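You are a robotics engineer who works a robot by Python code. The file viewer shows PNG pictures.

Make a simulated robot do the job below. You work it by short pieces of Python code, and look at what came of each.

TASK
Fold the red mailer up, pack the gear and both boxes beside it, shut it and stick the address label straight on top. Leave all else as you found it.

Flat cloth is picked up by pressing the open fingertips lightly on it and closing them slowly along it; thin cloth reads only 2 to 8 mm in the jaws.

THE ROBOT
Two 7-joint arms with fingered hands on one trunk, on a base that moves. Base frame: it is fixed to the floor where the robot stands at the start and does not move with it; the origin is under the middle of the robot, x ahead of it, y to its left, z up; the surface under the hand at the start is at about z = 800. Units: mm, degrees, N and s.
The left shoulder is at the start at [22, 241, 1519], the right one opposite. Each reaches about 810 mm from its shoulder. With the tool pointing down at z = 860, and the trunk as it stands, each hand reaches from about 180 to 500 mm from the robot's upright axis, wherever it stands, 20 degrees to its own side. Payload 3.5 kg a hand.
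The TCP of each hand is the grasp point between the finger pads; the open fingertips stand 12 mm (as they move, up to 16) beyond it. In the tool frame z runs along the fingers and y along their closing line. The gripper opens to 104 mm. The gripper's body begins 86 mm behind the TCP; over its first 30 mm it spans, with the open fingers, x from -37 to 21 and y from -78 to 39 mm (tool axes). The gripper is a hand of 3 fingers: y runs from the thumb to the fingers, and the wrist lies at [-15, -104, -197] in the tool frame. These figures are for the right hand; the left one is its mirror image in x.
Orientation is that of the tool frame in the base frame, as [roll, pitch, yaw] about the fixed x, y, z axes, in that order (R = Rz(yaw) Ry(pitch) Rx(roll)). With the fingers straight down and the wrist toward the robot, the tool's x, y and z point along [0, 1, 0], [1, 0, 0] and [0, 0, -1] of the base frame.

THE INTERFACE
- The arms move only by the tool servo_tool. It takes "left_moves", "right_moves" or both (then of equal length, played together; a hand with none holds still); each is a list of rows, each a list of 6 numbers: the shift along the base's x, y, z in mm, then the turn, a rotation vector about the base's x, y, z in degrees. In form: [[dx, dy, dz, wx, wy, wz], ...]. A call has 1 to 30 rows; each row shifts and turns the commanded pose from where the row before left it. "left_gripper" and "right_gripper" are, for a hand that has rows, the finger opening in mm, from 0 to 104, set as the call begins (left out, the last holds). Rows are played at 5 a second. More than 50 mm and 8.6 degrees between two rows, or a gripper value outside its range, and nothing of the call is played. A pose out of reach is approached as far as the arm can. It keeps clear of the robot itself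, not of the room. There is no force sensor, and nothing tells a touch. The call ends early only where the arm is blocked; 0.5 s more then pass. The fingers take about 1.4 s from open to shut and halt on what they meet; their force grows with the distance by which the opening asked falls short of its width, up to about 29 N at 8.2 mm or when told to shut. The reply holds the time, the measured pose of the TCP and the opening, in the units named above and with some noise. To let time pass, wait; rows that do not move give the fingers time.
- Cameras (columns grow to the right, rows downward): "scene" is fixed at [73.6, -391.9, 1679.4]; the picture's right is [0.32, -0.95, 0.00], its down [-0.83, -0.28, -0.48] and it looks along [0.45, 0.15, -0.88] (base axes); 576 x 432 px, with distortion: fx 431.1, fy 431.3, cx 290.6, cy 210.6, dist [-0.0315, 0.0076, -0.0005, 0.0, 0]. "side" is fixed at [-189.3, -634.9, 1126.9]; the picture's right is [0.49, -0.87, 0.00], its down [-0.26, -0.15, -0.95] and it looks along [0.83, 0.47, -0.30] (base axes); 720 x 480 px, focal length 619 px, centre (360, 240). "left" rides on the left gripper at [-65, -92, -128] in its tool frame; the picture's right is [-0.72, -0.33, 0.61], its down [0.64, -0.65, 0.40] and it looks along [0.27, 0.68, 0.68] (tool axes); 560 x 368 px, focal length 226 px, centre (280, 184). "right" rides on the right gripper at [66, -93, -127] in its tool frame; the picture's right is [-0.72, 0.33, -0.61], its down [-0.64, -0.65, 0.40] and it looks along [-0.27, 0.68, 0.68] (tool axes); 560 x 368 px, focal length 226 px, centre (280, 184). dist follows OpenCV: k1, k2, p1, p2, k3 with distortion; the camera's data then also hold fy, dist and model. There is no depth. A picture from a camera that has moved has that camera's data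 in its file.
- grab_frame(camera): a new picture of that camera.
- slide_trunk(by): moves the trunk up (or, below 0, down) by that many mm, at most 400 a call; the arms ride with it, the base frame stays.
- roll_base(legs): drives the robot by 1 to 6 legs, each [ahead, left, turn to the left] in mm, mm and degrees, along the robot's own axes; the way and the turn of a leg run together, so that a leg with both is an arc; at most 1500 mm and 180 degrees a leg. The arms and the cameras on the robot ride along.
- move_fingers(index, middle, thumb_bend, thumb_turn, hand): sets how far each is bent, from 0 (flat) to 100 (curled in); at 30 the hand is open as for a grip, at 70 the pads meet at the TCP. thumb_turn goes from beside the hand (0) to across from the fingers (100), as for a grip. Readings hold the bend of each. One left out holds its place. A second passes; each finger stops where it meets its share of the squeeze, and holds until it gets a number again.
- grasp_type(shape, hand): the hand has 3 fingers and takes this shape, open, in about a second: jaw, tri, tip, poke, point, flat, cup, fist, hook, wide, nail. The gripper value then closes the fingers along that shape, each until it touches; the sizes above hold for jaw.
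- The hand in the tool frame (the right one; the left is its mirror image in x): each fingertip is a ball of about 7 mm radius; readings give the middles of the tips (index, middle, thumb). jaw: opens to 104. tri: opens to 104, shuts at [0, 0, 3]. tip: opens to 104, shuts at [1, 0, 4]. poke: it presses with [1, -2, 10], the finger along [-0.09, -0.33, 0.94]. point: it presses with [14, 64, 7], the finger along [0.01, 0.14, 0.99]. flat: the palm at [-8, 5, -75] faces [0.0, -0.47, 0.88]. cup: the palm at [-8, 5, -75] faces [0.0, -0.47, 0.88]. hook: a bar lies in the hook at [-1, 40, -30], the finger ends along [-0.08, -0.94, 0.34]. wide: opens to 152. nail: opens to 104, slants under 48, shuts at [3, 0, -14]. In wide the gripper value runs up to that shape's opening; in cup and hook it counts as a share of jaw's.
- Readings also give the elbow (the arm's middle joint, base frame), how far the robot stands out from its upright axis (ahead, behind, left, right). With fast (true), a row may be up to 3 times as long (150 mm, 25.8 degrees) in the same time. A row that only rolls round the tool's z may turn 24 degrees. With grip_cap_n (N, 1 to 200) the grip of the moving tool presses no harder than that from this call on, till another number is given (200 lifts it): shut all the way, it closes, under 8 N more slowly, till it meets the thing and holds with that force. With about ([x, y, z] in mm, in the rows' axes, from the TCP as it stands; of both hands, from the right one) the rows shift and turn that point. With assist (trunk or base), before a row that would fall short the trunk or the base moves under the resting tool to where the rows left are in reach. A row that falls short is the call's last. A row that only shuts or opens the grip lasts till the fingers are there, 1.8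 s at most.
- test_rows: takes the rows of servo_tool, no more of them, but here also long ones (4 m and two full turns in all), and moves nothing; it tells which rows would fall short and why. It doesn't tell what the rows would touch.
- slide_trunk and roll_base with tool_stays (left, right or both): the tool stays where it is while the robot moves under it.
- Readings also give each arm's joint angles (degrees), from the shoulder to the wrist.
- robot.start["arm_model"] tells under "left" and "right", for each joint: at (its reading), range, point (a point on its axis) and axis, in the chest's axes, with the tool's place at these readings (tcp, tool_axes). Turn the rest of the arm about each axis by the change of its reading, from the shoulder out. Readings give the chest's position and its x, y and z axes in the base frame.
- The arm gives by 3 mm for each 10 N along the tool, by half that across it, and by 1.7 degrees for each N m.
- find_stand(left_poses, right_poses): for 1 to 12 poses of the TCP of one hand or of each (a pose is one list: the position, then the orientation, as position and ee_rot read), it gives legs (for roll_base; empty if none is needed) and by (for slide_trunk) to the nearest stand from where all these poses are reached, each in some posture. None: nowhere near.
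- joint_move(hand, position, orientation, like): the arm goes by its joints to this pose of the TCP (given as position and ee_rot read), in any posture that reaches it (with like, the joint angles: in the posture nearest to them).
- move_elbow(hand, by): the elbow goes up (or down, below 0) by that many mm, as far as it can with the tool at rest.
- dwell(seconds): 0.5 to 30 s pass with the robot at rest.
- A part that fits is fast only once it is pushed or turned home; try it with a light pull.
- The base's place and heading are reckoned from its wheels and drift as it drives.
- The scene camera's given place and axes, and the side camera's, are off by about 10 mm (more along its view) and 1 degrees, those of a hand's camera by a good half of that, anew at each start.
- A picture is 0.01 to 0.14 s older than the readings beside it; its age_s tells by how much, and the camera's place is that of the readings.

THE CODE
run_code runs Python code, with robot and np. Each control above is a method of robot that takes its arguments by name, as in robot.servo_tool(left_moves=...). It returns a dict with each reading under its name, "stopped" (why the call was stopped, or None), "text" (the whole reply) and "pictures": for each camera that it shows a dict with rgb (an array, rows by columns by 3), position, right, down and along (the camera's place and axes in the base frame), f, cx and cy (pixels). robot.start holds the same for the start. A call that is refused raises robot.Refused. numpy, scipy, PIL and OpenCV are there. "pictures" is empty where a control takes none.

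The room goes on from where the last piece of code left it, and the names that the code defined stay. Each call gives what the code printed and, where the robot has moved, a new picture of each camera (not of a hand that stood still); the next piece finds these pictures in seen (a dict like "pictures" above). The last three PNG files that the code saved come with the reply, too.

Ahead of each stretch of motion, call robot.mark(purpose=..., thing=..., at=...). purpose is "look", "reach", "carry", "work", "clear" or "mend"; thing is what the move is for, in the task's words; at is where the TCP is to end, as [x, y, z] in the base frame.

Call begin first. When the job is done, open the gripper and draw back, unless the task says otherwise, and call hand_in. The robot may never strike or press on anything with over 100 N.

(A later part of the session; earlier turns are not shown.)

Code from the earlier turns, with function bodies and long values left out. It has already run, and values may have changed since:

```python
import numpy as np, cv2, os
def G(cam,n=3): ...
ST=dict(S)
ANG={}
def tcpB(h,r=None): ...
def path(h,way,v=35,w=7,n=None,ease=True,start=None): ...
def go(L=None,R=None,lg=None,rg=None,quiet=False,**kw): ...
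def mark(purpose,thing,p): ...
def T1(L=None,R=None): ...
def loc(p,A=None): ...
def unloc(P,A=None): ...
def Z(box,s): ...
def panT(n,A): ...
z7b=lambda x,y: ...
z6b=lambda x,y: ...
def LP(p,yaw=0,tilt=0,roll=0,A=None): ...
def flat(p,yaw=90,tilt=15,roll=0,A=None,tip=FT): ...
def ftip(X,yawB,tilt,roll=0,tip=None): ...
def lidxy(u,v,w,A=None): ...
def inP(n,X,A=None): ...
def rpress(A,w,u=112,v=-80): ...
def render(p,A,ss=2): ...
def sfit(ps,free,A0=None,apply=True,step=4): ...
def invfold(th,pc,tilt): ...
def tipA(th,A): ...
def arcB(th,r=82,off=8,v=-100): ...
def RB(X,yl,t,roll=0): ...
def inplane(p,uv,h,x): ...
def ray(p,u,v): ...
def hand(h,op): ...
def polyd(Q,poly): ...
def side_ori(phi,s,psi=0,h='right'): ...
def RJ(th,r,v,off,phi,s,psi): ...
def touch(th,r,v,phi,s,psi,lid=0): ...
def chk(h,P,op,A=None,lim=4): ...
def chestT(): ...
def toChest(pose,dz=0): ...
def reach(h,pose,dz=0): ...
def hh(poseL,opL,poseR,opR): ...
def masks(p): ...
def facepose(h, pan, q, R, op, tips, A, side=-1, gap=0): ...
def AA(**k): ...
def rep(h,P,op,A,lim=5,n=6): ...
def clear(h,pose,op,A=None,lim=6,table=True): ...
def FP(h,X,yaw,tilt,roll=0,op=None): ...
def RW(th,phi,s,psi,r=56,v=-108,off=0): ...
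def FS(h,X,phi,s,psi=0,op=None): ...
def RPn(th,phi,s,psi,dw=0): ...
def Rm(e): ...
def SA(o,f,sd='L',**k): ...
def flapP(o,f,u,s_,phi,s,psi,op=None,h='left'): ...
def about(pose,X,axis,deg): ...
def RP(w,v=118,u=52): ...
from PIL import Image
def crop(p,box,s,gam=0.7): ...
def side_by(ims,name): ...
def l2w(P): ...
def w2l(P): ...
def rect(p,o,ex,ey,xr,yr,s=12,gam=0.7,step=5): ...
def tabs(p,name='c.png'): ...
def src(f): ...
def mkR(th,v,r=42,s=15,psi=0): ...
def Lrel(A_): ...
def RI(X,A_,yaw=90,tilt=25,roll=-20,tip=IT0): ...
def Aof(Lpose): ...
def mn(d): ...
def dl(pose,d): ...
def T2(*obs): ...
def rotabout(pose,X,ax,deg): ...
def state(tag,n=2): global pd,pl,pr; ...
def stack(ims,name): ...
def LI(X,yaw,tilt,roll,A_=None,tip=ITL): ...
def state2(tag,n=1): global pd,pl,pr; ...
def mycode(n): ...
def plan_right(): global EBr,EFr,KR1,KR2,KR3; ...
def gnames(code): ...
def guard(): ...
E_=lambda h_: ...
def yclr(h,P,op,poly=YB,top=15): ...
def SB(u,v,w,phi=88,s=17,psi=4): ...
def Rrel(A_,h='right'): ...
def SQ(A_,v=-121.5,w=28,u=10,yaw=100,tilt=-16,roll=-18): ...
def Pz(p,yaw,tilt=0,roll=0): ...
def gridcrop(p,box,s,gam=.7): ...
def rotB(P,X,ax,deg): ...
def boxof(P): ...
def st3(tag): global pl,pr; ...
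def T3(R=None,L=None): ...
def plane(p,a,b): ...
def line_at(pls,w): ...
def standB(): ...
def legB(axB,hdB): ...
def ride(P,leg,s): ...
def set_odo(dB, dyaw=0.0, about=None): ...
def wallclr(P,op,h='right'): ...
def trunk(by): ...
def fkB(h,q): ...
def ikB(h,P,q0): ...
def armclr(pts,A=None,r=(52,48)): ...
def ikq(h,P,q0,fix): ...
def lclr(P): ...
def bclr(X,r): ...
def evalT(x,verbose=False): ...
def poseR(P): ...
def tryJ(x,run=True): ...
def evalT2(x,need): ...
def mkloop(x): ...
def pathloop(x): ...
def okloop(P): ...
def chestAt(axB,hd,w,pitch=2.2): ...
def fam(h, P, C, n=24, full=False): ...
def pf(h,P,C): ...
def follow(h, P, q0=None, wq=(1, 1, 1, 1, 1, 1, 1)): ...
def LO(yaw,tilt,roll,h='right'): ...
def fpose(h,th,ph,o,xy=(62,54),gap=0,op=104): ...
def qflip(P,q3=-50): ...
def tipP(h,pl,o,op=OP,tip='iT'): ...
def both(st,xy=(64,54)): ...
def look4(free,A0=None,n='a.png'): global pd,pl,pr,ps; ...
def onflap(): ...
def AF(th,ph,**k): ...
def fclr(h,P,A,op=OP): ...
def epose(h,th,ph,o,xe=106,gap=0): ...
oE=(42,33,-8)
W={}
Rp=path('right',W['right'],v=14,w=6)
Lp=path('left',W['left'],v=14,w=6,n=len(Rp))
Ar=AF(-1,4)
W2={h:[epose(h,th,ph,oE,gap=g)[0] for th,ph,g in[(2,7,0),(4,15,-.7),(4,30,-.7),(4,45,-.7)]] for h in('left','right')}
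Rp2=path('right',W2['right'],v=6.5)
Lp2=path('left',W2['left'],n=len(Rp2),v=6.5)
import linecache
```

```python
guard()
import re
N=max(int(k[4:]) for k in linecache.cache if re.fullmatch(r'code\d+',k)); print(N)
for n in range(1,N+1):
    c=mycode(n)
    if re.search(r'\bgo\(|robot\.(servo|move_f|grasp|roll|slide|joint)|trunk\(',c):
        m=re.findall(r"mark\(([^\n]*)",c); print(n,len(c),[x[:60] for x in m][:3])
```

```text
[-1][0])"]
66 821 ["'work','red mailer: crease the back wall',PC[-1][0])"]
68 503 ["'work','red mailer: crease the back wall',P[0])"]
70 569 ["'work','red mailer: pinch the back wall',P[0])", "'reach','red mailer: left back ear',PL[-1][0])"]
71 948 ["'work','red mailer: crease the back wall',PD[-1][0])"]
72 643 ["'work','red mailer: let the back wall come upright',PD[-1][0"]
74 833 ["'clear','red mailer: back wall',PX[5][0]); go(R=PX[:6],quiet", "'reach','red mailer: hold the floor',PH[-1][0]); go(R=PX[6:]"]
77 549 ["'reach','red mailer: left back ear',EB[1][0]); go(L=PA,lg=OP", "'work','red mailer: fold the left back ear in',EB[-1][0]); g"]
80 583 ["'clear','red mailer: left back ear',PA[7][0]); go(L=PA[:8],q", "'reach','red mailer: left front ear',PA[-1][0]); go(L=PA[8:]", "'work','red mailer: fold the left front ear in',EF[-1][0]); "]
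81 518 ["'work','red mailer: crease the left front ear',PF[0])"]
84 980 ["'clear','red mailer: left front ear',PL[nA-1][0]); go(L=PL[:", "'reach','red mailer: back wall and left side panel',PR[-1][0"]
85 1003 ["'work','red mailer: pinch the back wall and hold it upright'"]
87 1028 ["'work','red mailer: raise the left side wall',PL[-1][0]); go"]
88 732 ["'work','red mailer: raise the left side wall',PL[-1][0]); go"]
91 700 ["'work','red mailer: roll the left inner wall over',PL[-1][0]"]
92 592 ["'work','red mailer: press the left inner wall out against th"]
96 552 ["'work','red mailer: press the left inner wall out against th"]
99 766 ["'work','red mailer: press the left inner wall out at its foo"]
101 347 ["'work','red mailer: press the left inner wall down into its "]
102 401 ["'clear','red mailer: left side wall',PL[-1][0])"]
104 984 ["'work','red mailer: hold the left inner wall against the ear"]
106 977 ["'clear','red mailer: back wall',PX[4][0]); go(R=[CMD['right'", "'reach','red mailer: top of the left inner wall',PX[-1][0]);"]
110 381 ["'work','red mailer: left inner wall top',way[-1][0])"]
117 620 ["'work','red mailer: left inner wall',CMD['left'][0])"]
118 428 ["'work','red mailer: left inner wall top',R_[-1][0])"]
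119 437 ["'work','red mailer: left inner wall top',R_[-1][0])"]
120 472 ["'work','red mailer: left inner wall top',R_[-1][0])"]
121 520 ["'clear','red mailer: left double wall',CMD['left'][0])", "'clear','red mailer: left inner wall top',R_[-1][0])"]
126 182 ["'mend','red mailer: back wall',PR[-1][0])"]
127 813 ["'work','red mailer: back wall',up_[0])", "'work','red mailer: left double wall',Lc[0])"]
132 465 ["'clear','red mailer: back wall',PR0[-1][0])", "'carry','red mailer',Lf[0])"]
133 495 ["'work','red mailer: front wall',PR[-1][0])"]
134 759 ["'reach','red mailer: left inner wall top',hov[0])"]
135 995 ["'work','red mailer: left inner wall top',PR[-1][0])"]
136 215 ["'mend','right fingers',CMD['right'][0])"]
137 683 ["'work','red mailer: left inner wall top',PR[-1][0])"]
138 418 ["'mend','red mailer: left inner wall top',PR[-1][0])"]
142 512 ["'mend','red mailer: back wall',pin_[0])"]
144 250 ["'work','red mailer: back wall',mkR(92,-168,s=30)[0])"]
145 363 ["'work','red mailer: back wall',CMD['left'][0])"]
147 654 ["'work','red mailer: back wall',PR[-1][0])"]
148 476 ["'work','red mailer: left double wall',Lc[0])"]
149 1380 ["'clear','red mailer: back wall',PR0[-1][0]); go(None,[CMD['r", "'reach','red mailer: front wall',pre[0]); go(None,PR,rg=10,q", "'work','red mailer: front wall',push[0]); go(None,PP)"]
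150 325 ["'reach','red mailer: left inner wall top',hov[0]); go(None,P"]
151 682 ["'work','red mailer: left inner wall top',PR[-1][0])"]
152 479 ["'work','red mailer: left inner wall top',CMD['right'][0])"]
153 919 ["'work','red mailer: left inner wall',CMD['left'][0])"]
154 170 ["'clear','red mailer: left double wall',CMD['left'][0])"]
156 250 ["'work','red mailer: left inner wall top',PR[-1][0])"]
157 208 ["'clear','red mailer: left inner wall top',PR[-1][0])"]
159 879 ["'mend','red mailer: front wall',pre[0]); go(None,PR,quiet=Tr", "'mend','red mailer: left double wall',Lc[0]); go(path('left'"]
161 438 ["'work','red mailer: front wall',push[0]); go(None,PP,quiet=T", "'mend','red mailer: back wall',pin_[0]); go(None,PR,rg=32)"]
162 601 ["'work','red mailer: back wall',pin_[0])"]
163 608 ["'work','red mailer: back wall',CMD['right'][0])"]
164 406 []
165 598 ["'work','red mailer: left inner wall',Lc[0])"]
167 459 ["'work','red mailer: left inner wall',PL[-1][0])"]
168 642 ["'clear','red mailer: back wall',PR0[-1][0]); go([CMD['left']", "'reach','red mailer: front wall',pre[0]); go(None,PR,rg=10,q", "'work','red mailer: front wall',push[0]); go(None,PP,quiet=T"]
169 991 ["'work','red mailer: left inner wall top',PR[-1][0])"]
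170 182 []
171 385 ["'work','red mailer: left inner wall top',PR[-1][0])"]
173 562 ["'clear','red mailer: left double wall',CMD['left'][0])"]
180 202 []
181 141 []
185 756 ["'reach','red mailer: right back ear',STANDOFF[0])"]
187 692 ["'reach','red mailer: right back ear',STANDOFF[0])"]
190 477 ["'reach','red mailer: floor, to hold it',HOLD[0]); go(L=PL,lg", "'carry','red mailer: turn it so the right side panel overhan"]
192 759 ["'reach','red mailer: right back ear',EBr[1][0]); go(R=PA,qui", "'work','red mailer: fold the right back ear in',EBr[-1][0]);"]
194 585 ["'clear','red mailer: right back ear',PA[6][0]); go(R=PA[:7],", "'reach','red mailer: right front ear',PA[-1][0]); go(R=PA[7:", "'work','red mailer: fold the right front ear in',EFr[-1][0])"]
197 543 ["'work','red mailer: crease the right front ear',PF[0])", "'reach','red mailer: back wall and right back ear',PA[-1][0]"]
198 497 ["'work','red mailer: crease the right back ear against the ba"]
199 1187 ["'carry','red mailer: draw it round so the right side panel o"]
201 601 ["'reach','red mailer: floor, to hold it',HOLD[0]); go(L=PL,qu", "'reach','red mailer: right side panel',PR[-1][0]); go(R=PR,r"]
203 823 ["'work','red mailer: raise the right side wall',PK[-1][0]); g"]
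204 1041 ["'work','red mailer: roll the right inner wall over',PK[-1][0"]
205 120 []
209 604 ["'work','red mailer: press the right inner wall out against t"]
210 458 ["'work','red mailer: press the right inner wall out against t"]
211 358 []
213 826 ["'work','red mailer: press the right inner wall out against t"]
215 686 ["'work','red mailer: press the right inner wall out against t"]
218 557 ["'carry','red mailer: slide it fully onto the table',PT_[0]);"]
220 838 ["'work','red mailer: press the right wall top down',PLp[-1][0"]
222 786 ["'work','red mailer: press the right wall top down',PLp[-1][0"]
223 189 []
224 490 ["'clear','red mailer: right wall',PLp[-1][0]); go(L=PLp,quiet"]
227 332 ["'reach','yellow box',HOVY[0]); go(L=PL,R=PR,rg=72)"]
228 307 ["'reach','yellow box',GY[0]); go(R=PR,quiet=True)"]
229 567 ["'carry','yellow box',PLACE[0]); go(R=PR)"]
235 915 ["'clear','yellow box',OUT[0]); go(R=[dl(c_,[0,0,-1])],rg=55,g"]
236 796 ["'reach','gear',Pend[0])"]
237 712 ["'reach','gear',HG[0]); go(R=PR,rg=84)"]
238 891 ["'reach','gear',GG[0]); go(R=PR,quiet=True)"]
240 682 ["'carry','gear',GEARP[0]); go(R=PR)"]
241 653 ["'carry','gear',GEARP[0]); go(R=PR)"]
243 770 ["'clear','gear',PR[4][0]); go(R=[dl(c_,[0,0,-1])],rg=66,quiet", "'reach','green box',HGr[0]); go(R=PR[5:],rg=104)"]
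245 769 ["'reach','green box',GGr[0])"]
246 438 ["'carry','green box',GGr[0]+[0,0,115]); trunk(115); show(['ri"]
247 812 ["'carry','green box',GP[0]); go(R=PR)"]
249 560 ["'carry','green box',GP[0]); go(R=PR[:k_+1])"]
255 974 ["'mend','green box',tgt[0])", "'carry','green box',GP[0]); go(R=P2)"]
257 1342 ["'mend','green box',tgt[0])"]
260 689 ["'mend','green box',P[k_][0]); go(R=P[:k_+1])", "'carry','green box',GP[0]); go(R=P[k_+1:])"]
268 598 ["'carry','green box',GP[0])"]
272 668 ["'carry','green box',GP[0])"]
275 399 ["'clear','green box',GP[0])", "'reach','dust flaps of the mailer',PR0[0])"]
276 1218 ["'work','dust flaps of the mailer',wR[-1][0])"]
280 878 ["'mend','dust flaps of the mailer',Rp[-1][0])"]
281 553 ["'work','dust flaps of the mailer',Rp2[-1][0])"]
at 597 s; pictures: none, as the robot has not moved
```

```python
guard()
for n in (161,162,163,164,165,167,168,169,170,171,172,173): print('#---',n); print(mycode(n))
```

```text
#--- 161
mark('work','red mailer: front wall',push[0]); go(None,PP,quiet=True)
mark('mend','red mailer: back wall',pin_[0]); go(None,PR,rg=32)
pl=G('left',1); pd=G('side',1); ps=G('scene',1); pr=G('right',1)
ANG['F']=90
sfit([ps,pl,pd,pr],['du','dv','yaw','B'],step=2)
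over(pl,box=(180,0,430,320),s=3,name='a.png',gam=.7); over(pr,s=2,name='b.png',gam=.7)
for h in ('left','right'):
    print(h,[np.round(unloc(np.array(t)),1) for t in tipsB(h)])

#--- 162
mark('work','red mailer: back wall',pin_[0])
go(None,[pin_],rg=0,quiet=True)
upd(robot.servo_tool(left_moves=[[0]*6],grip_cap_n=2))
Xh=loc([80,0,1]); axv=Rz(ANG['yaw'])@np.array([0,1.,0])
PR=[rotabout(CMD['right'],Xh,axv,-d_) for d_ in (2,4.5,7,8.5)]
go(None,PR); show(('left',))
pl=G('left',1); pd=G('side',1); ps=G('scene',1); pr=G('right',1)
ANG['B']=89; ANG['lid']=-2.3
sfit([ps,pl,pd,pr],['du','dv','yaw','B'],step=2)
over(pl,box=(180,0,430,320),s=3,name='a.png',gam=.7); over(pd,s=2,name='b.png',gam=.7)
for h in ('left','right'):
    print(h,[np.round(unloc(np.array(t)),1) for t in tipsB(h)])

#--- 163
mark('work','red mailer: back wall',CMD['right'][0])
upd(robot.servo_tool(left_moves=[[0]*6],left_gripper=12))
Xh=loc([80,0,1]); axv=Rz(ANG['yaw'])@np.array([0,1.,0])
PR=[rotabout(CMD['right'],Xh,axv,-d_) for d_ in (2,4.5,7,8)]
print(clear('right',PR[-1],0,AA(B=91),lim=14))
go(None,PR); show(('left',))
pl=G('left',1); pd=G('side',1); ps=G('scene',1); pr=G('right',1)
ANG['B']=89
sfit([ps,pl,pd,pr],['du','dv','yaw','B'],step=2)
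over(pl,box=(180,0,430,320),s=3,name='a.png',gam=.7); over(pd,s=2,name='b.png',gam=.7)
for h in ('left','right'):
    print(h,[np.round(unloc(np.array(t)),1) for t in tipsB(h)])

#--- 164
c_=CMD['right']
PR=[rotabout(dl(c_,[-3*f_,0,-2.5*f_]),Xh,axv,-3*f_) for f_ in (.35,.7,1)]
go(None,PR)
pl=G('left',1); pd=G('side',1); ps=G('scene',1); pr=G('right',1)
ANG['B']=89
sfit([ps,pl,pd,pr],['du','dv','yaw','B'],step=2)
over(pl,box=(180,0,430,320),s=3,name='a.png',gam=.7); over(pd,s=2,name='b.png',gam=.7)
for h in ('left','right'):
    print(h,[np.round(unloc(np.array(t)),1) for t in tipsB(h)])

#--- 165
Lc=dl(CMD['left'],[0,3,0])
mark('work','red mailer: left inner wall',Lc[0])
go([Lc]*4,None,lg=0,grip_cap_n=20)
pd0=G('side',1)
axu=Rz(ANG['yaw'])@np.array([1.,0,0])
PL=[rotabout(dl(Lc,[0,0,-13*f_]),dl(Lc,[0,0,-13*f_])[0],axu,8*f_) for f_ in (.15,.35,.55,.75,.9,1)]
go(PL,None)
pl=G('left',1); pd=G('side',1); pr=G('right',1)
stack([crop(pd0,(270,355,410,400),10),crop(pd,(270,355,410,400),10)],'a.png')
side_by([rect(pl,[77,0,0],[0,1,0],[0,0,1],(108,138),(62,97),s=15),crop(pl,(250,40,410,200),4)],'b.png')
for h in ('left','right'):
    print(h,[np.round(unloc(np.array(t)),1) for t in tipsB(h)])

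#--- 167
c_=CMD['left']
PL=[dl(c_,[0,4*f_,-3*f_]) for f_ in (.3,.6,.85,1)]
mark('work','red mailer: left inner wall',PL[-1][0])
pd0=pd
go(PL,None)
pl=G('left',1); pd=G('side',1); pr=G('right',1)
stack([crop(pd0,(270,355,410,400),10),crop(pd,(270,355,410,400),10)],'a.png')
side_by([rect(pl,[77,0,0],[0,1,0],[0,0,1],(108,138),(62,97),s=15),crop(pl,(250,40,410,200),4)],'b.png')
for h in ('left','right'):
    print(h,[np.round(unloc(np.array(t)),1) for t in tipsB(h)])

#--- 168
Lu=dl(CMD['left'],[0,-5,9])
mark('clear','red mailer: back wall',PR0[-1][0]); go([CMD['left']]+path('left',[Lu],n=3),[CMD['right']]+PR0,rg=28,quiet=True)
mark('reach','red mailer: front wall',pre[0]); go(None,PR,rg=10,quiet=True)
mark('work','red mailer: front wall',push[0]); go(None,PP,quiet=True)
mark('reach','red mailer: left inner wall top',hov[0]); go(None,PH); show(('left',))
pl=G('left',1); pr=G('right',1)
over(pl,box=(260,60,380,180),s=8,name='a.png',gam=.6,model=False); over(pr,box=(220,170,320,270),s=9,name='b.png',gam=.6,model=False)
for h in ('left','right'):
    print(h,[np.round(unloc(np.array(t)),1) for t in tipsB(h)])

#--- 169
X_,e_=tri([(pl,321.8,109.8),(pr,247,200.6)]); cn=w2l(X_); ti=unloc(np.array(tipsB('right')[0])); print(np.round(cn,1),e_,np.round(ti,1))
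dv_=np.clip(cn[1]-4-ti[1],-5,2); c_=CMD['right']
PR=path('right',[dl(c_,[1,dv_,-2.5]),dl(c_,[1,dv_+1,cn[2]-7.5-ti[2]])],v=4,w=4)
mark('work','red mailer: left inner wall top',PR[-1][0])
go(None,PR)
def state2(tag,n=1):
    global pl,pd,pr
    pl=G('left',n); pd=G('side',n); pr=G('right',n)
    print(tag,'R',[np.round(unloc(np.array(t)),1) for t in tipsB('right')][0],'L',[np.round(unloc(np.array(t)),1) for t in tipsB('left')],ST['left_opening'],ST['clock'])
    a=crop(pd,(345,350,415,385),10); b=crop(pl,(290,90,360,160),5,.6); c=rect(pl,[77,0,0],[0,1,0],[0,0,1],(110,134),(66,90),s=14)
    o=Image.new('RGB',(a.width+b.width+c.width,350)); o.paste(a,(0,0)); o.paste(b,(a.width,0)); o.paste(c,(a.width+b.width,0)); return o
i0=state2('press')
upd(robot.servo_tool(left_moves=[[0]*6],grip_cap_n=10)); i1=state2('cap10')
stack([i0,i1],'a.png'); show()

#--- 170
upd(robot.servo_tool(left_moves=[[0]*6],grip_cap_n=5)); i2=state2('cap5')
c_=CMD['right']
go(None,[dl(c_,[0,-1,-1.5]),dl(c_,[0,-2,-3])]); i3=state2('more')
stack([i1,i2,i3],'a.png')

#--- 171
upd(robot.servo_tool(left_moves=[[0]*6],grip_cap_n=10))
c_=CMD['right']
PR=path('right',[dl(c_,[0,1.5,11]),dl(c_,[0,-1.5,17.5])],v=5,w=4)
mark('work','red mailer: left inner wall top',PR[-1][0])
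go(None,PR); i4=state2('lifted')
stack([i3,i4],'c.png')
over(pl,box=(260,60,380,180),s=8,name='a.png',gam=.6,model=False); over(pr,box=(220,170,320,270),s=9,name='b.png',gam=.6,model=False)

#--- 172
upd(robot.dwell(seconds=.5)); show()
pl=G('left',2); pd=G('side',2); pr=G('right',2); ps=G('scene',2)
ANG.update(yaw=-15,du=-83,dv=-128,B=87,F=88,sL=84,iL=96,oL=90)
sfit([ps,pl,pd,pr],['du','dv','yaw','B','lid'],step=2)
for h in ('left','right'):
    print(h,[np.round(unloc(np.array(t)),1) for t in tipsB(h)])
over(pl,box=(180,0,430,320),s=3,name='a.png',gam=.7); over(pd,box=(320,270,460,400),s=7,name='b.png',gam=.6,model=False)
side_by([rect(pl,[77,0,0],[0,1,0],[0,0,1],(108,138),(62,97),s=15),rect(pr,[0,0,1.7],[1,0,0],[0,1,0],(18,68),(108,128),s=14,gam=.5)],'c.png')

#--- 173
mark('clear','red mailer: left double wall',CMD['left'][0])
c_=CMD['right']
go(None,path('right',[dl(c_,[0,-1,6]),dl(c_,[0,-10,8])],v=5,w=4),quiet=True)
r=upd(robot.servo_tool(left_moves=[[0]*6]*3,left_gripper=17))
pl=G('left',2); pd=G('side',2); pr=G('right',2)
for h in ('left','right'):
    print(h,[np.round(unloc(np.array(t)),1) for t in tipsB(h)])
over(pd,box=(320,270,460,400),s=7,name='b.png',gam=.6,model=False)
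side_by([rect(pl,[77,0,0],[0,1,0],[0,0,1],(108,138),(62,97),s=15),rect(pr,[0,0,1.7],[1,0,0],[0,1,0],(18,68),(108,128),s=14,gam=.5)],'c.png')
at 597 s; pictures: none, as the robot has not moved
```

```python
guard()
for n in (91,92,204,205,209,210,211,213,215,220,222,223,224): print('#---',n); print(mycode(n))
for f in (LI,RI,FP,FS,state,state2,st3): print(src(f))
```

```text
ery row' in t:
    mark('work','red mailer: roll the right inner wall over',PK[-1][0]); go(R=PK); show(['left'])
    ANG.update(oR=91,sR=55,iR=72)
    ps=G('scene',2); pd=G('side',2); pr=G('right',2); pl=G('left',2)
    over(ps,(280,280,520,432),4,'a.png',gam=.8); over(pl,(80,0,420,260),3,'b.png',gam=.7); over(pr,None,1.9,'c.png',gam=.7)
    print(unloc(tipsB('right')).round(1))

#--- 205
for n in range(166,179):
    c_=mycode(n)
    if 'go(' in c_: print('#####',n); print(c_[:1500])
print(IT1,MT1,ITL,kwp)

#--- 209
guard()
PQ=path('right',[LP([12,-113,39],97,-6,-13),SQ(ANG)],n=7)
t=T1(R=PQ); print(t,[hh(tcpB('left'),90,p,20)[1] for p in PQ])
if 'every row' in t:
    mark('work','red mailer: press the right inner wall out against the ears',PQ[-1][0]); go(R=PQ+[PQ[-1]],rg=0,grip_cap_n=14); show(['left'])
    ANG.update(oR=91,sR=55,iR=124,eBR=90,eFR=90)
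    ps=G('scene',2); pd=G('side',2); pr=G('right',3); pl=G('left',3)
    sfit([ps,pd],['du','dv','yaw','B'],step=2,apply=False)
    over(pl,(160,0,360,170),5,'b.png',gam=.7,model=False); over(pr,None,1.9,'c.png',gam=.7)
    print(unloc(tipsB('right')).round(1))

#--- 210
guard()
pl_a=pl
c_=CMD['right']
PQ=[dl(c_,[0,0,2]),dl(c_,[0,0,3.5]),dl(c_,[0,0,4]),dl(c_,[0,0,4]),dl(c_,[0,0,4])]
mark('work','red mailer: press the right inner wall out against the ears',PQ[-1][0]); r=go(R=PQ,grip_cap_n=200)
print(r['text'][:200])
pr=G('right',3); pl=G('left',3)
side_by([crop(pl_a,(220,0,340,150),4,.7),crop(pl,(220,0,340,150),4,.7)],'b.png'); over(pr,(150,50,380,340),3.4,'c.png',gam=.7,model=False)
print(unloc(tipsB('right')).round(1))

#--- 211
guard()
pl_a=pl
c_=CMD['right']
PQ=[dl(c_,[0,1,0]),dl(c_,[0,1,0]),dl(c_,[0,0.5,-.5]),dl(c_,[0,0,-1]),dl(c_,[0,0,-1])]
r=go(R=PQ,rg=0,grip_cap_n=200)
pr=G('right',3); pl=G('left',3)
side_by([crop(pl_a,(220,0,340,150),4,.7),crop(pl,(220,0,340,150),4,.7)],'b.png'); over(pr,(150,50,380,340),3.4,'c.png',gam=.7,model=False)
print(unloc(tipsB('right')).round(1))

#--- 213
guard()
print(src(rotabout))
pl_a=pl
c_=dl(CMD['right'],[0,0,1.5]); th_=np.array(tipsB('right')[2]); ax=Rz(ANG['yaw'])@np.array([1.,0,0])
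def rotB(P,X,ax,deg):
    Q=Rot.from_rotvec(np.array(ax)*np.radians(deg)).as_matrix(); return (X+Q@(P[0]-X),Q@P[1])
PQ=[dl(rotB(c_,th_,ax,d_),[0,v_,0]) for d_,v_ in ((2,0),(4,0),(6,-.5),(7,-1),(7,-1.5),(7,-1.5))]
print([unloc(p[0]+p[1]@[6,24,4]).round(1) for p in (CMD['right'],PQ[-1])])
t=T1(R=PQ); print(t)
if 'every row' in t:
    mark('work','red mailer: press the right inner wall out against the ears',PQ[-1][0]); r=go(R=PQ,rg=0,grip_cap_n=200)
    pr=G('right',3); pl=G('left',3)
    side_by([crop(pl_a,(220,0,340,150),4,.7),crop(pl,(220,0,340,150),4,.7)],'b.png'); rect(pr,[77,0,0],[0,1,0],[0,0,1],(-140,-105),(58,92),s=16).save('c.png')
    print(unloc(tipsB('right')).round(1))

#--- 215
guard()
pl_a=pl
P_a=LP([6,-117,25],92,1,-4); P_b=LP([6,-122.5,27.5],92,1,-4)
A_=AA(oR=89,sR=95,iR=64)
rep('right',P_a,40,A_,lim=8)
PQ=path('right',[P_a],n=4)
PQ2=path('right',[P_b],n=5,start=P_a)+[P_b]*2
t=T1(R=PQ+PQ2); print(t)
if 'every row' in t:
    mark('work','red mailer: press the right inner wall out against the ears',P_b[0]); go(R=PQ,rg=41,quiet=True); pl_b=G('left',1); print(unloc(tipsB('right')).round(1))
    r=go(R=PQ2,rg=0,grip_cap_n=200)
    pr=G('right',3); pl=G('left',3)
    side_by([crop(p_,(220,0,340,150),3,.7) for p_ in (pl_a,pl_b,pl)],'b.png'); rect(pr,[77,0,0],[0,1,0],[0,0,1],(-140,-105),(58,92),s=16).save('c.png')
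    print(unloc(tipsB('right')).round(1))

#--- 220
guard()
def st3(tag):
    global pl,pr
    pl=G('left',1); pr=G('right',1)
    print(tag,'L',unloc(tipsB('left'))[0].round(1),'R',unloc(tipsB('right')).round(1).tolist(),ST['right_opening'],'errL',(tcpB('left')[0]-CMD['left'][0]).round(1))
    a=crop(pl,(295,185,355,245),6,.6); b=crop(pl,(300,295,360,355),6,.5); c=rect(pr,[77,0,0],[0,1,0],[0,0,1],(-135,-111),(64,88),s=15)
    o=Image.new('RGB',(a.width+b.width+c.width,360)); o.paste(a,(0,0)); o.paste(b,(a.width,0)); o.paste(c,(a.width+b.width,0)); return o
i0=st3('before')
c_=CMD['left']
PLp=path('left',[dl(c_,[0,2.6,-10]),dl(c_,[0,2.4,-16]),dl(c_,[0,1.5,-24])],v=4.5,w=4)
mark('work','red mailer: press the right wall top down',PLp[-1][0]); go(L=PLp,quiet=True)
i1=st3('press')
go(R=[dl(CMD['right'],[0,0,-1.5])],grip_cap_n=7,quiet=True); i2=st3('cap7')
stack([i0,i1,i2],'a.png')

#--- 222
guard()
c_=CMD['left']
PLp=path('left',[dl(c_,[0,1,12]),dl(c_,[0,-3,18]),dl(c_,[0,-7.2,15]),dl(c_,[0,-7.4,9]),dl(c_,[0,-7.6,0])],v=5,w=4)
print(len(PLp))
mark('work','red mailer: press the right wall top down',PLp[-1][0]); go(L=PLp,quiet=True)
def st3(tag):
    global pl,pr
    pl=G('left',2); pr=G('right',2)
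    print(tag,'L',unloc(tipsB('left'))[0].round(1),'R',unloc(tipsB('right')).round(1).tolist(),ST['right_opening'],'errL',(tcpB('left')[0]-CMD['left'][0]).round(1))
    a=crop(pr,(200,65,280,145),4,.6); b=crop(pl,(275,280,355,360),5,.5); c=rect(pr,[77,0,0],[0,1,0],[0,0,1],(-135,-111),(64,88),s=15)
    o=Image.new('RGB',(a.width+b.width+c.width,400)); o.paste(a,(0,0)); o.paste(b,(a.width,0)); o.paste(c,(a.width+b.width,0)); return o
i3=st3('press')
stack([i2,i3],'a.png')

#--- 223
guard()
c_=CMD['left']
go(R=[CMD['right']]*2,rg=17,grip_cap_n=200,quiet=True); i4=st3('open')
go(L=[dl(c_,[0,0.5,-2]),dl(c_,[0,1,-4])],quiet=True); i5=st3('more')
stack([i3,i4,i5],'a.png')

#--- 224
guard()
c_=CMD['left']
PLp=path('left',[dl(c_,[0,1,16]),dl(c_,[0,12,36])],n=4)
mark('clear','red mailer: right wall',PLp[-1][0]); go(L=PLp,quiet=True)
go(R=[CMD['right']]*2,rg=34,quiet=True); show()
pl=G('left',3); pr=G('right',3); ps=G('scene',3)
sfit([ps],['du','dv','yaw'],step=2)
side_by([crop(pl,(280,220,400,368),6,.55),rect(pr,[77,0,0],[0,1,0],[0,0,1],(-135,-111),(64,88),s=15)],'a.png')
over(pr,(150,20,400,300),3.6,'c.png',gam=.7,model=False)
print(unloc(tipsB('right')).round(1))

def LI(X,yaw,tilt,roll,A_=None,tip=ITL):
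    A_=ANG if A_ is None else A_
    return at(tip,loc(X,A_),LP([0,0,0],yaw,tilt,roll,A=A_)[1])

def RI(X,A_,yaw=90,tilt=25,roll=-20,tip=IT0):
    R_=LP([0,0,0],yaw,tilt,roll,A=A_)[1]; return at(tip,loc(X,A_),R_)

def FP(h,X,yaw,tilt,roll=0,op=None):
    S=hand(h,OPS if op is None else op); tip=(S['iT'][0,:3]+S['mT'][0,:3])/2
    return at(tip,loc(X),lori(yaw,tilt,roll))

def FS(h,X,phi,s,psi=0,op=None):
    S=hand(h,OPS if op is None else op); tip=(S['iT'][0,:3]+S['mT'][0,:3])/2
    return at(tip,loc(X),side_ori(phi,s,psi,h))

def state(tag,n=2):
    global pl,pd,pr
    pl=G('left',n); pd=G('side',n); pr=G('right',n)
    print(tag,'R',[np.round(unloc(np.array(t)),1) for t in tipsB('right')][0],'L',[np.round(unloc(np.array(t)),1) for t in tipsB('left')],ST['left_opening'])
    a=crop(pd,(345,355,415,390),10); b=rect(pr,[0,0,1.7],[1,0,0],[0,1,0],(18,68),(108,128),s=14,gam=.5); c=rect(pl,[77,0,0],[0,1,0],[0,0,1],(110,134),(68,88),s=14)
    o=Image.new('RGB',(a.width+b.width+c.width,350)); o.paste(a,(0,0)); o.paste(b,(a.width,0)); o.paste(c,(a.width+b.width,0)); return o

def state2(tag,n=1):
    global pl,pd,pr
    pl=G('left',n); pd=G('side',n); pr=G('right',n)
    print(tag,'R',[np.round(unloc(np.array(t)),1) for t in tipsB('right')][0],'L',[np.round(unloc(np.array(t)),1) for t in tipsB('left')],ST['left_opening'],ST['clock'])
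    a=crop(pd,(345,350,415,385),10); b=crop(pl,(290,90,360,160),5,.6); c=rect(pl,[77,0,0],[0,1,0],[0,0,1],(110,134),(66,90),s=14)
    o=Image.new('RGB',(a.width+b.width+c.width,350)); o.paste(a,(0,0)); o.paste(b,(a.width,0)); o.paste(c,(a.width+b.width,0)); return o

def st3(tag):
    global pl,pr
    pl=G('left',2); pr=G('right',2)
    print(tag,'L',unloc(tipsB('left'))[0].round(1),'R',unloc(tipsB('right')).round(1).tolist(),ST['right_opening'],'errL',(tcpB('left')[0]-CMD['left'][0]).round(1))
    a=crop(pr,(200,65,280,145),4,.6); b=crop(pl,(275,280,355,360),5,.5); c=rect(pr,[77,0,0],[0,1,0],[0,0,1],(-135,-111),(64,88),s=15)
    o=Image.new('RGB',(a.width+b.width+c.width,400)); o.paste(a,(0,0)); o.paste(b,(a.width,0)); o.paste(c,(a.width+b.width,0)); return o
at 597 s; pictures: none, as the robot has not moved
```

```python
guard()
pr=G('right',4); pl=G('left',4); pd=G('side',4); ps=G('scene',4)
ANG.update(du=-66,dv=-80,oL=65,sL=50,iL=58,lid=4,dR=45,dL=45)
sfit([ps,pd,pl,pr],['du','dv','yaw','B','lid','dR','dL','oL','sL','iL'],step=4)
sfit([ps,pd,pl,pr],['du','dv','yaw','B','lid','dR','dL','oL','sL','iL','F'],step=2)
side_by([crop(pd,(185,255,400,400),5,.7)],'a.png')
side_by([crop(pr,(0,0,260,240),4,.6)],'b.png')
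side_by([crop(pl,(300,20,560,270),4,.6)],'c.png')
```

```text
{'du': -69.7, 'dv': -79.6, 'yaw': -4.5, 'B': 86.0, 'lid': 3.6, 'dR': 43.7, 'dL': 43.9, 'oL': 51.4, 'sL': 53.3, 'iL': 62.3} cost 3858 -> 1039
{'du': -69.8, 'dv': -79.6, 'yaw': -4.5, 'B': 86.0, 'lid': 3.6, 'dR': 43.7, 'dL': 43.9, 'oL': 51.4, 'sL': 53.3, 'iL': 62.3, 'F': 91.1} cost 1099 -> 1097
at 597 s; pictures: a.png, b.png, c.png
```

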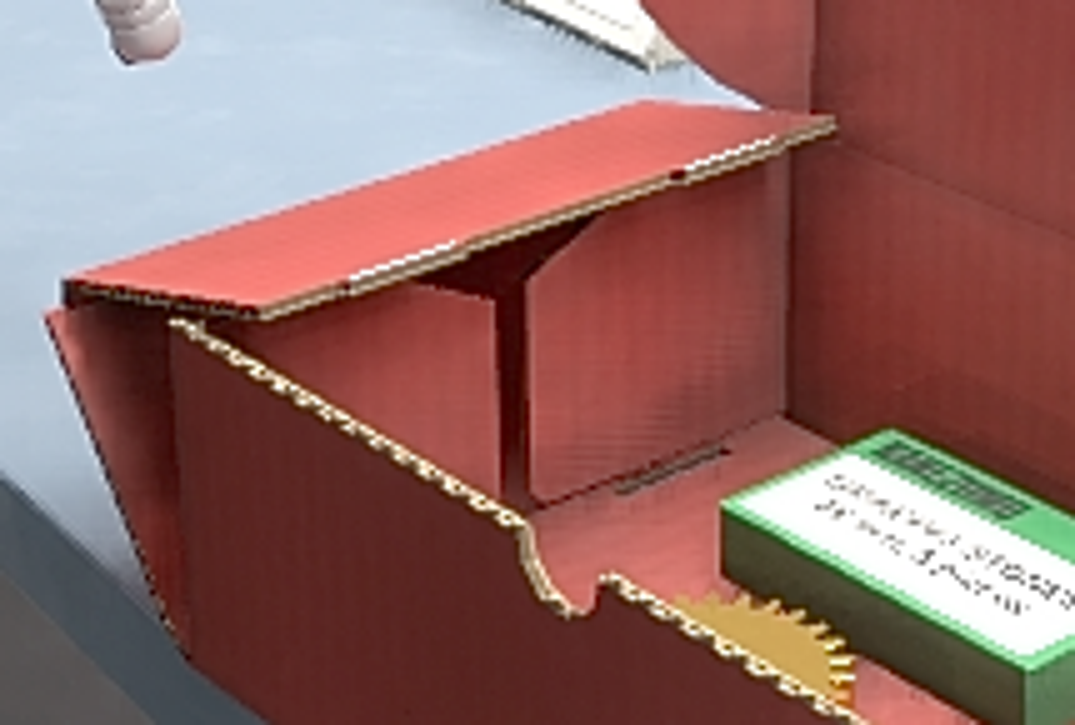

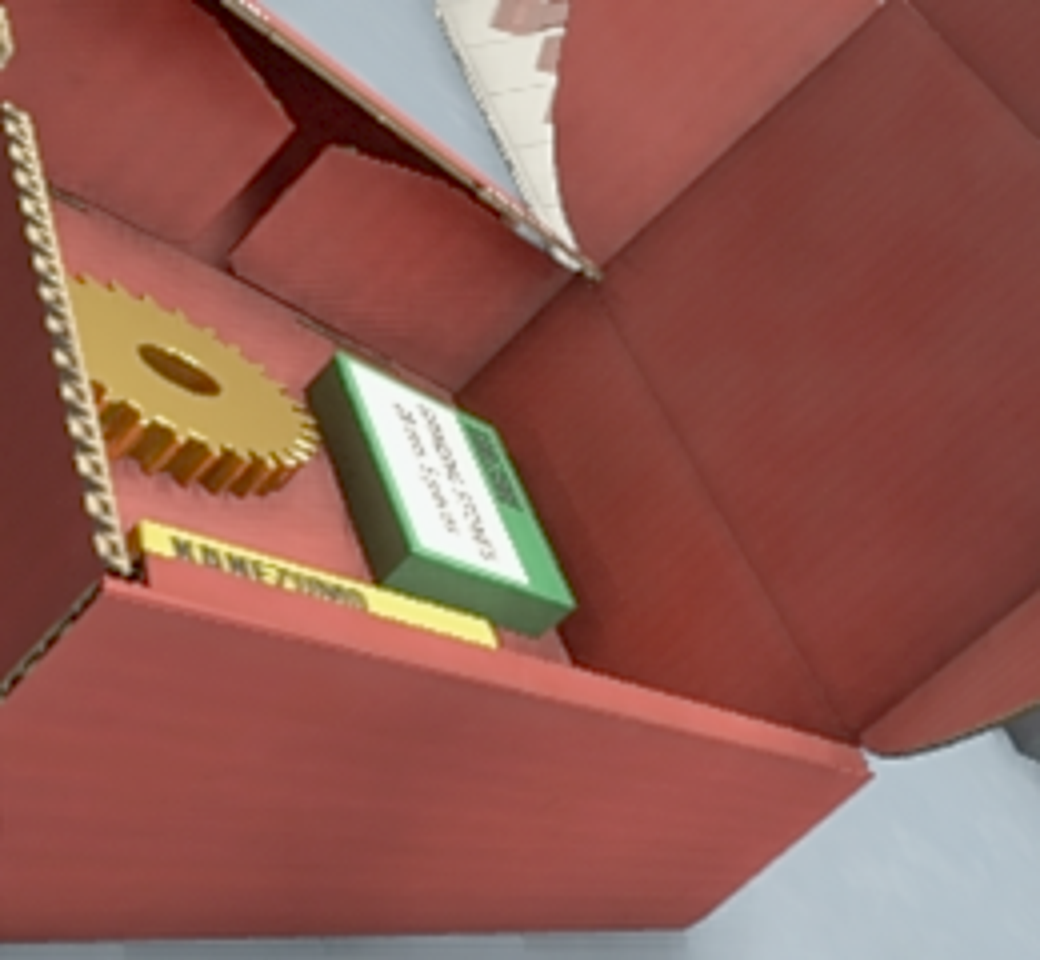

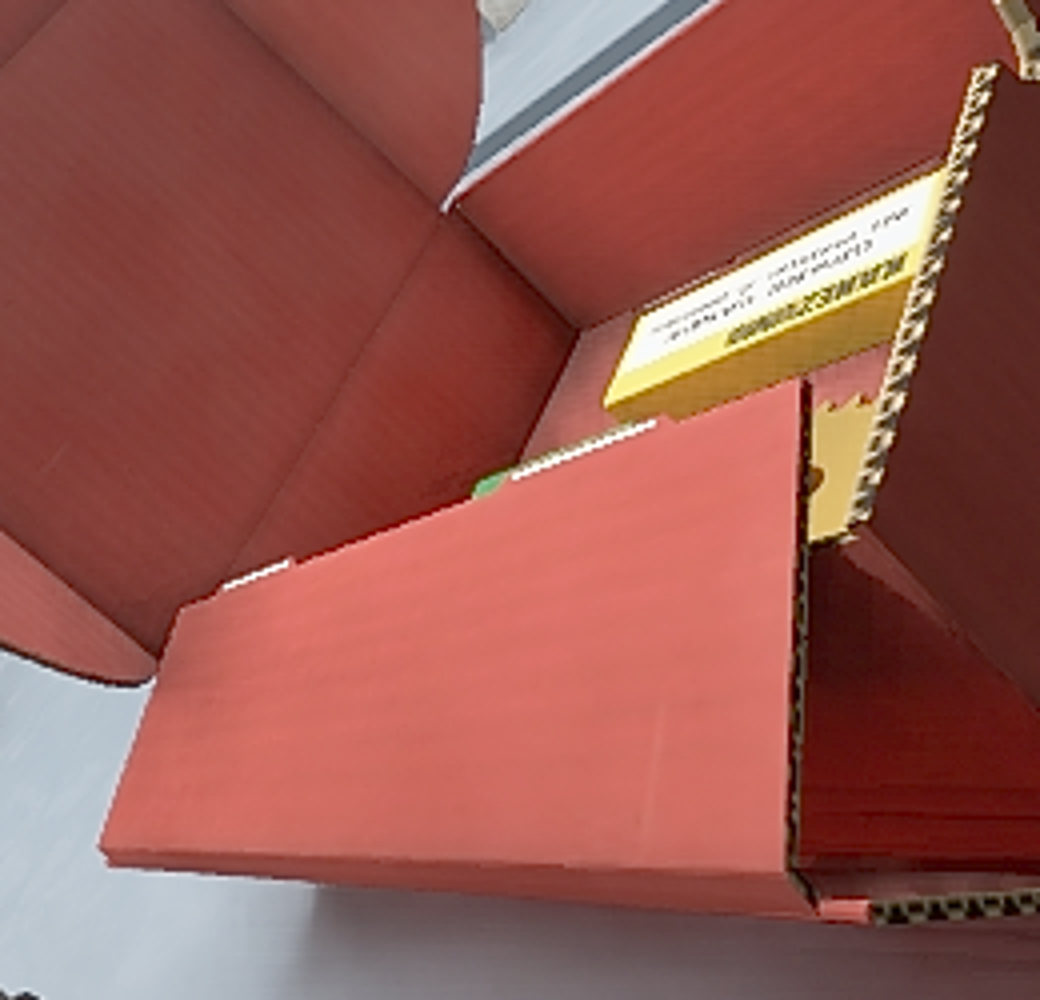

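```python
guard()
import os,glob
print(sorted(glob.glob('*'))[:40], os.getcwd())
pics={k:v for k,v in globals().items() if isinstance(v,dict) and 'rgb' in v and 'position' in v and v['rgb'].shape[0]==368}
print(list(pics))
ims=[]
from PIL import ImageDraw
for k,v in pics.items():
    im=Image.fromarray(np.asarray(v['rgb']).astype(np.uint8)).resize((350,230)); ImageDraw.Draw(im).text((4,4),k,fill='yellow'); ims.append(im)
o=Image.new('RGB',(350*5,230*((len(ims)+4)//5)))
for i,im in enumerate(ims): o.paste(im,(350*(i%5),230*(i//5)))
o.save('a.png')
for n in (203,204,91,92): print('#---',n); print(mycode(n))
print(src(SQ))
```

```text
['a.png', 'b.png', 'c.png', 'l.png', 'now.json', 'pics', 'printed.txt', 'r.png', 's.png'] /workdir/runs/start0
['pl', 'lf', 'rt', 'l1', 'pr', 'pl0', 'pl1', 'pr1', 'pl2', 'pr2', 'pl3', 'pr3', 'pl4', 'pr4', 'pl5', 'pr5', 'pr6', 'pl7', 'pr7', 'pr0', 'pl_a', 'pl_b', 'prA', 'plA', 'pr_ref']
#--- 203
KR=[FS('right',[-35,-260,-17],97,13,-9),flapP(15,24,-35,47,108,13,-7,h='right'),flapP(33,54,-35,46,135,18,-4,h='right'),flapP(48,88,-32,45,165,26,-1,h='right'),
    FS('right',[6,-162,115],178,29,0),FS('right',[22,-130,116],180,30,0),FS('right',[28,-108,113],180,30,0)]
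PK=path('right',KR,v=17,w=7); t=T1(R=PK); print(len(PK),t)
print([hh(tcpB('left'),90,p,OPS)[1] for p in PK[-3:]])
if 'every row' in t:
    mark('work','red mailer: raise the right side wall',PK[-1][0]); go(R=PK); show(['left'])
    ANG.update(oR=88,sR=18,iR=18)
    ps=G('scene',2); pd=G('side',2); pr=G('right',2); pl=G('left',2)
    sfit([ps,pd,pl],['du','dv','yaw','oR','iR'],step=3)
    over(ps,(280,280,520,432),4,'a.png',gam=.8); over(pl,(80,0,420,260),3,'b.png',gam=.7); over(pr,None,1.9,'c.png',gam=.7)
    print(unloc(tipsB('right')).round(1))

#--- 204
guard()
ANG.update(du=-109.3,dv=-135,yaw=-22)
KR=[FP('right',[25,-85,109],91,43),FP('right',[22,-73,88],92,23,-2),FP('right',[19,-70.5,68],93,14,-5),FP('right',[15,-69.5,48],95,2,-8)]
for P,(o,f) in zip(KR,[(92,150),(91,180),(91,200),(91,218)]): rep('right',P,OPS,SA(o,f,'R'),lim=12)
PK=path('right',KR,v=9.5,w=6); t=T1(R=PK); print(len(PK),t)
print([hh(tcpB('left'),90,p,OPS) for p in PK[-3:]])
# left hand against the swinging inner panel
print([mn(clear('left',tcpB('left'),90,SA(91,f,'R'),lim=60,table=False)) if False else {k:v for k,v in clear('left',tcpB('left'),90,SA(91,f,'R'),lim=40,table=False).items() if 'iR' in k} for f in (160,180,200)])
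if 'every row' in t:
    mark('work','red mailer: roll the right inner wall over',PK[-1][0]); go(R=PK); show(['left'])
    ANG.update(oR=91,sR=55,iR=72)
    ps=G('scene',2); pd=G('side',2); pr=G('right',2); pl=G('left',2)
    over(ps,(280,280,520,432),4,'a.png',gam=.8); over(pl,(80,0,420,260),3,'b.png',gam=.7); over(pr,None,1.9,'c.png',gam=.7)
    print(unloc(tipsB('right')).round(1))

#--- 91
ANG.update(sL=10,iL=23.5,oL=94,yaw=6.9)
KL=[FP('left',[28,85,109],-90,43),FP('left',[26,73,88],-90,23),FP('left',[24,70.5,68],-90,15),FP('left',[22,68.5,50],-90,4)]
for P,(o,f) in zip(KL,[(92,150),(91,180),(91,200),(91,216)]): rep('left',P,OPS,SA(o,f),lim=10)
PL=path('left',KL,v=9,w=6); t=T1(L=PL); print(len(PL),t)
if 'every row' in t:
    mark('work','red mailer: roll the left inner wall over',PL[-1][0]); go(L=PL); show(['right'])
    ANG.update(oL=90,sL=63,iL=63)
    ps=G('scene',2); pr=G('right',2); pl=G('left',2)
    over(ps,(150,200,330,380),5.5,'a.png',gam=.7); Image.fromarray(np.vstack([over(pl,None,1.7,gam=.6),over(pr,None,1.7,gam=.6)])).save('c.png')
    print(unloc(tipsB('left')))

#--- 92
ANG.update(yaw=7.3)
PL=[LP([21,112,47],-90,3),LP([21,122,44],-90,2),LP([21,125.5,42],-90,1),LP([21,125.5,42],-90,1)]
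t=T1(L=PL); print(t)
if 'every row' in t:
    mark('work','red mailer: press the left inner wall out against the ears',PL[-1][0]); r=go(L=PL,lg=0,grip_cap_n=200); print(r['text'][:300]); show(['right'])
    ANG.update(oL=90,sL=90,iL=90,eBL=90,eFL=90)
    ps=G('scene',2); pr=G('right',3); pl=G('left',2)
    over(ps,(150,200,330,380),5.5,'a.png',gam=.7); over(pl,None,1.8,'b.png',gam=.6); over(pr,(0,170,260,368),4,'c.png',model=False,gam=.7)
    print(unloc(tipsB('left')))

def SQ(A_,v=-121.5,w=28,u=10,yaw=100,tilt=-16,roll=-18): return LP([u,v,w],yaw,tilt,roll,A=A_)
at 597 s; pictures: a.png
```

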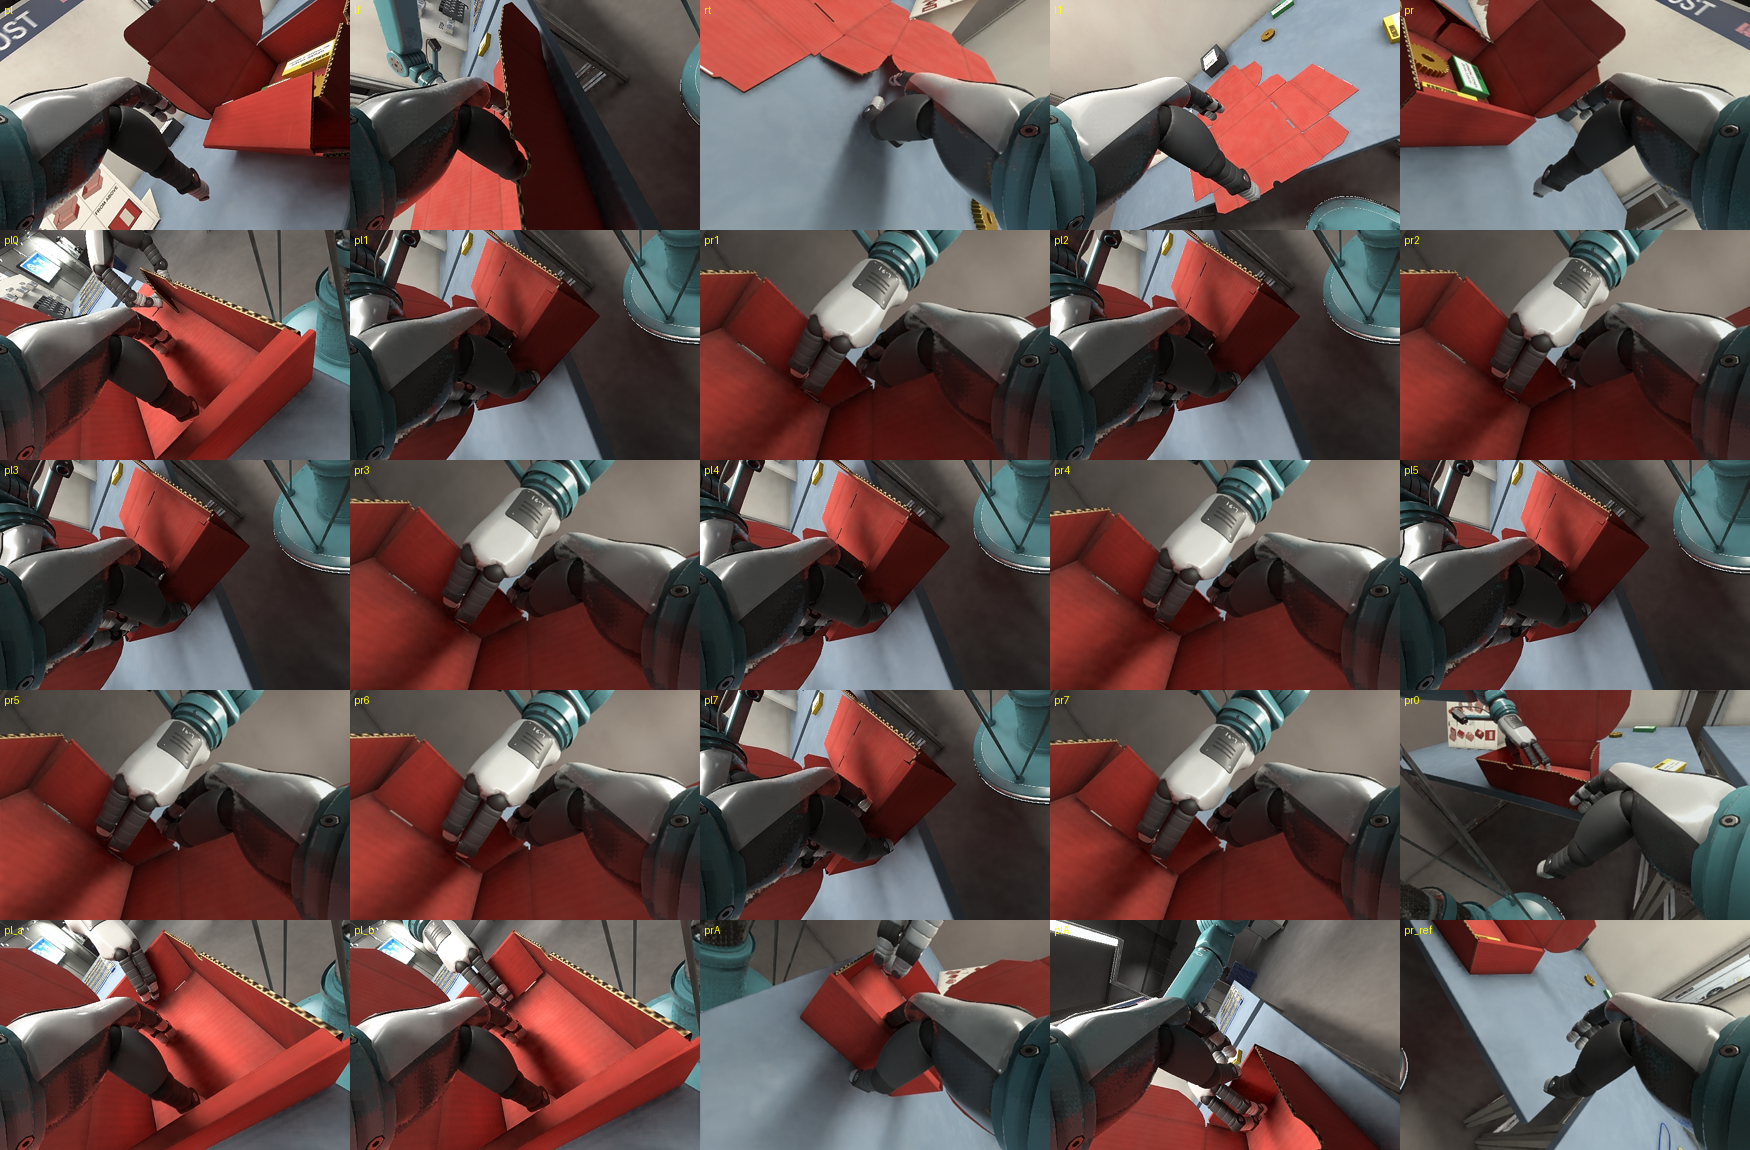

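```python
guard()
fl=sorted(glob.glob('pics/*'),key=os.path.getmtime); print(len(fl)); print(fl[:6],fl[-30:])
```

```text
4032
['pics/738_right.png', 'pics/1644_right.json', 'pics/147_right.json', 'pics/813_left.json', 'pics/1335_left.png', 'pics/1658_left.png'] ['pics/267_left.json', 'pics/683_scene.json', 'pics/683_scene.png', 'pics/1208_right.png', 'pics/092_scene.json', 'pics/363_scene.json', 'pics/930_scene.png', 'pics/1387_right.json', 'pics/729_right.json', 'pics/2301_side.png', 'pics/871_left.png', 'pics/911_side.png', 'pics/443_side.json', 'pics/085_scene.json', 'pics/2262_left.png', 'pics/1054_side.png', 'pics/1158_left.json', 'pics/300_side.png', 'pics/1199_left.json', 'pics/1688_right.png', 'pics/1233_right.json', 'pics/1060_left.json', 'pics/835_right.png', 'pics/1556_scene.png', 'pics/1492_left.json', 'pics/501_left.png', 'pics/719_right.png', 'pics/961_scene.json', 'pics/1345_left.json', 'pics/671_scene.png']
at 597 s; pictures: none, as the robot has not moved
```

```python
guard()
import json
js=sorted(glob.glob('pics/*_right.json')+glob.glob('pics/*_left.json'),key=lambda s:int(s.split('/')[1].split('_')[0]))
print(open(js[-1]).read()[:600])
last={}; IDX={'left':[],'right':[]}
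for j in js:
    n,cam=j.split('/')[1][:-5].split('_'); d=json.load(open(j)); p_=np.array(d['position'])
    if cam not in last or np.linalg.norm(p_-last[cam])>0.8: IDX[cam].append((int(n),p_.round(0).tolist()))
    last[cam]=p_
print(len(IDX['left']),len(IDX['right']))
print(IDX['right'][-95:])
```

```text
{"position": [195.8, -126.5, 973.9], "right": [-0.4895, -0.4169, -0.766], "down": [0.4046, 0.6695, -0.623], "along": [0.7725, -0.6148, -0.1591], "f": 226.3, "cx": 280.0, "cy": 184.0, "age_s": 0.052}
93 126
[(491, [394.0, -539.0, 969.0]), (497, [215.0, -496.0, 975.0]), (506, [202.0, -506.0, 930.0]), (521, [196.0, -513.0, 910.0]), (537, [202.0, -487.0, 930.0]), (546, [154.0, -453.0, 899.0]), (556, [269.0, -492.0, 974.0]), (570, [200.0, -404.0, 937.0]), (587, [202.0, -404.0, 937.0]), (599, [202.0, -402.0, 937.0]), (605, [202.0, -404.0, 938.0]), (611, [203.0, -404.0, 938.0]), (614, [203.0, -403.0, 938.0]), (628, [327.0, -501.0, 984.0]), (638, [244.0, -488.0, 966.0]), (667, [244.0, -490.0, 966.0]), (676, [244.0, -487.0, 965.0]), (718, [244.0, -489.0, 967.0]), (754, [231.0, -488.0, 959.0]), (765, [230.0, -489.0, 959.0]), (780, [234.0, -290.0, 967.0]), (805, [233.0, -300.0, 953.0]), (835, [233.0, -299.0, 952.0]), (849, [232.0, -298.0, 950.0]), (863, [232.0, -304.0, 958.0]), (877, [232.0, -302.0, 949.0]), (896, [232.0, -303.0, 960.0]), (932, [237.0, -543.0, 950.0]), (945, [223.0, -544.0, 938.0]), (989, [26.0, -353.0, 912.0]), (1005, [39.0, -367.0, 908.0]), (1014, [71.0, -389.0, 941.0]), (1016, [69.0, -393.0, 940.0]), (1025, [70.0, -393.0, 927.0]), (1031, [68.0, -398.0, 934.0]), (1047, [74.0, -647.0, 976.0]), (1060, [51.0, -642.0, 960.0]), (1064, [51.0, -642.0, 961.0]), (1073, [37.0, -630.0, 950.0]), (1080, [31.0, -628.0, 944.0]), (1088, [44.0, -373.0, 905.0]), (1091, [73.0,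 -392.0, 937.0]), (1098, [73.0, -394.0, 928.0]), (1120, [75.0, -392.0, 926.0]), (1138, [74.0, -394.0, 924.0]), (1146, [74.0, -393.0, 934.0]), (1157, [31.0, -362.0, 905.0]), (1166, [51.0, -660.0, 951.0]), (1174, [33.0, -649.0, 937.0]), (1181, [19.0, -636.0, 923.0]), (1187, [12.0, -630.0, 915.0]), (1208, [76.0, -378.0, 936.0]), (1213, [75.0, -380.0, 926.0]), (1217, [78.0, -378.0, 924.0]), (1226, [77.0, -379.0, 924.0]), (1232, [74.0, -384.0, 933.0]), (1250, [70.0, -391.0, 941.0]), (1284, [-32.0, -714.0, 984.0]), (1305, [79.0, -710.0, 948.0]), (1313, [97.0, -568.0, 963.0]), (1321, [-102.0, -563.0, 976.0]), (1329, [44.0, -479.0, 1006.0]), (1343, [113.0, -631.0, 942.0]), (1352, [149.0, -612.0, 940.0]), (1361, [90.0, -587.0, 940.0]), (1376, [-156.0, -634.0, 864.0]), (1387, [9.0, -653.0, 872.0]), (1398, [36.0, -577.0, 965.0]), (1426, [24.0, -558.0, 955.0]), (1434, [23.0, -558.0, 956.0]), (1456, [14.0, -570.0, 947.0]), (1467, [19.0, -583.0, 948.0]), (1494, [146.0, -596.0, 950.0]), (1511, [147.0, -597.0, 947.0]), (1531, [148.0, -596.0, 948.0]), (1567, [118.0, -775.0, 992.0]), (1579, [116.0, -776.0, 939.0]), (1584, [169.0, -527.0, 941.0]), (1608, [-50.0, -649.0, 1045.0]), (1626, [208.0, -770.0, 1044.0]), (1635, [496.0, -687.0, 986.0]), (1643, [492.0, -688.0, 940.0]), (1652, [164.0, -418.0, 942.0]), (1668, [520.0, -854.0, 1008.0]), (1679, [522.0, -853.0, 940.0]), (1685, [520.0, -859.0, 923.0]), (1687, [520.0, -861.0, 1035.0]), (1703, [109.0, -598.0, 1011.0]), (2251, [180.0, -513.0, 1019.0]), (2267, [181.0, -498.0, 1022.0]), (2293, [215.0, -442.0, 926.0]), (2310, [201.0, -712.0, 1059.0]), (2324, [143.0, -694.0, 1041.0]), (2351, [92.0, -618.0, 976.0]), (2365, [48.0, -580.0, 975.0])]
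at 597 s; pictures: none, as the robot has not moved
```

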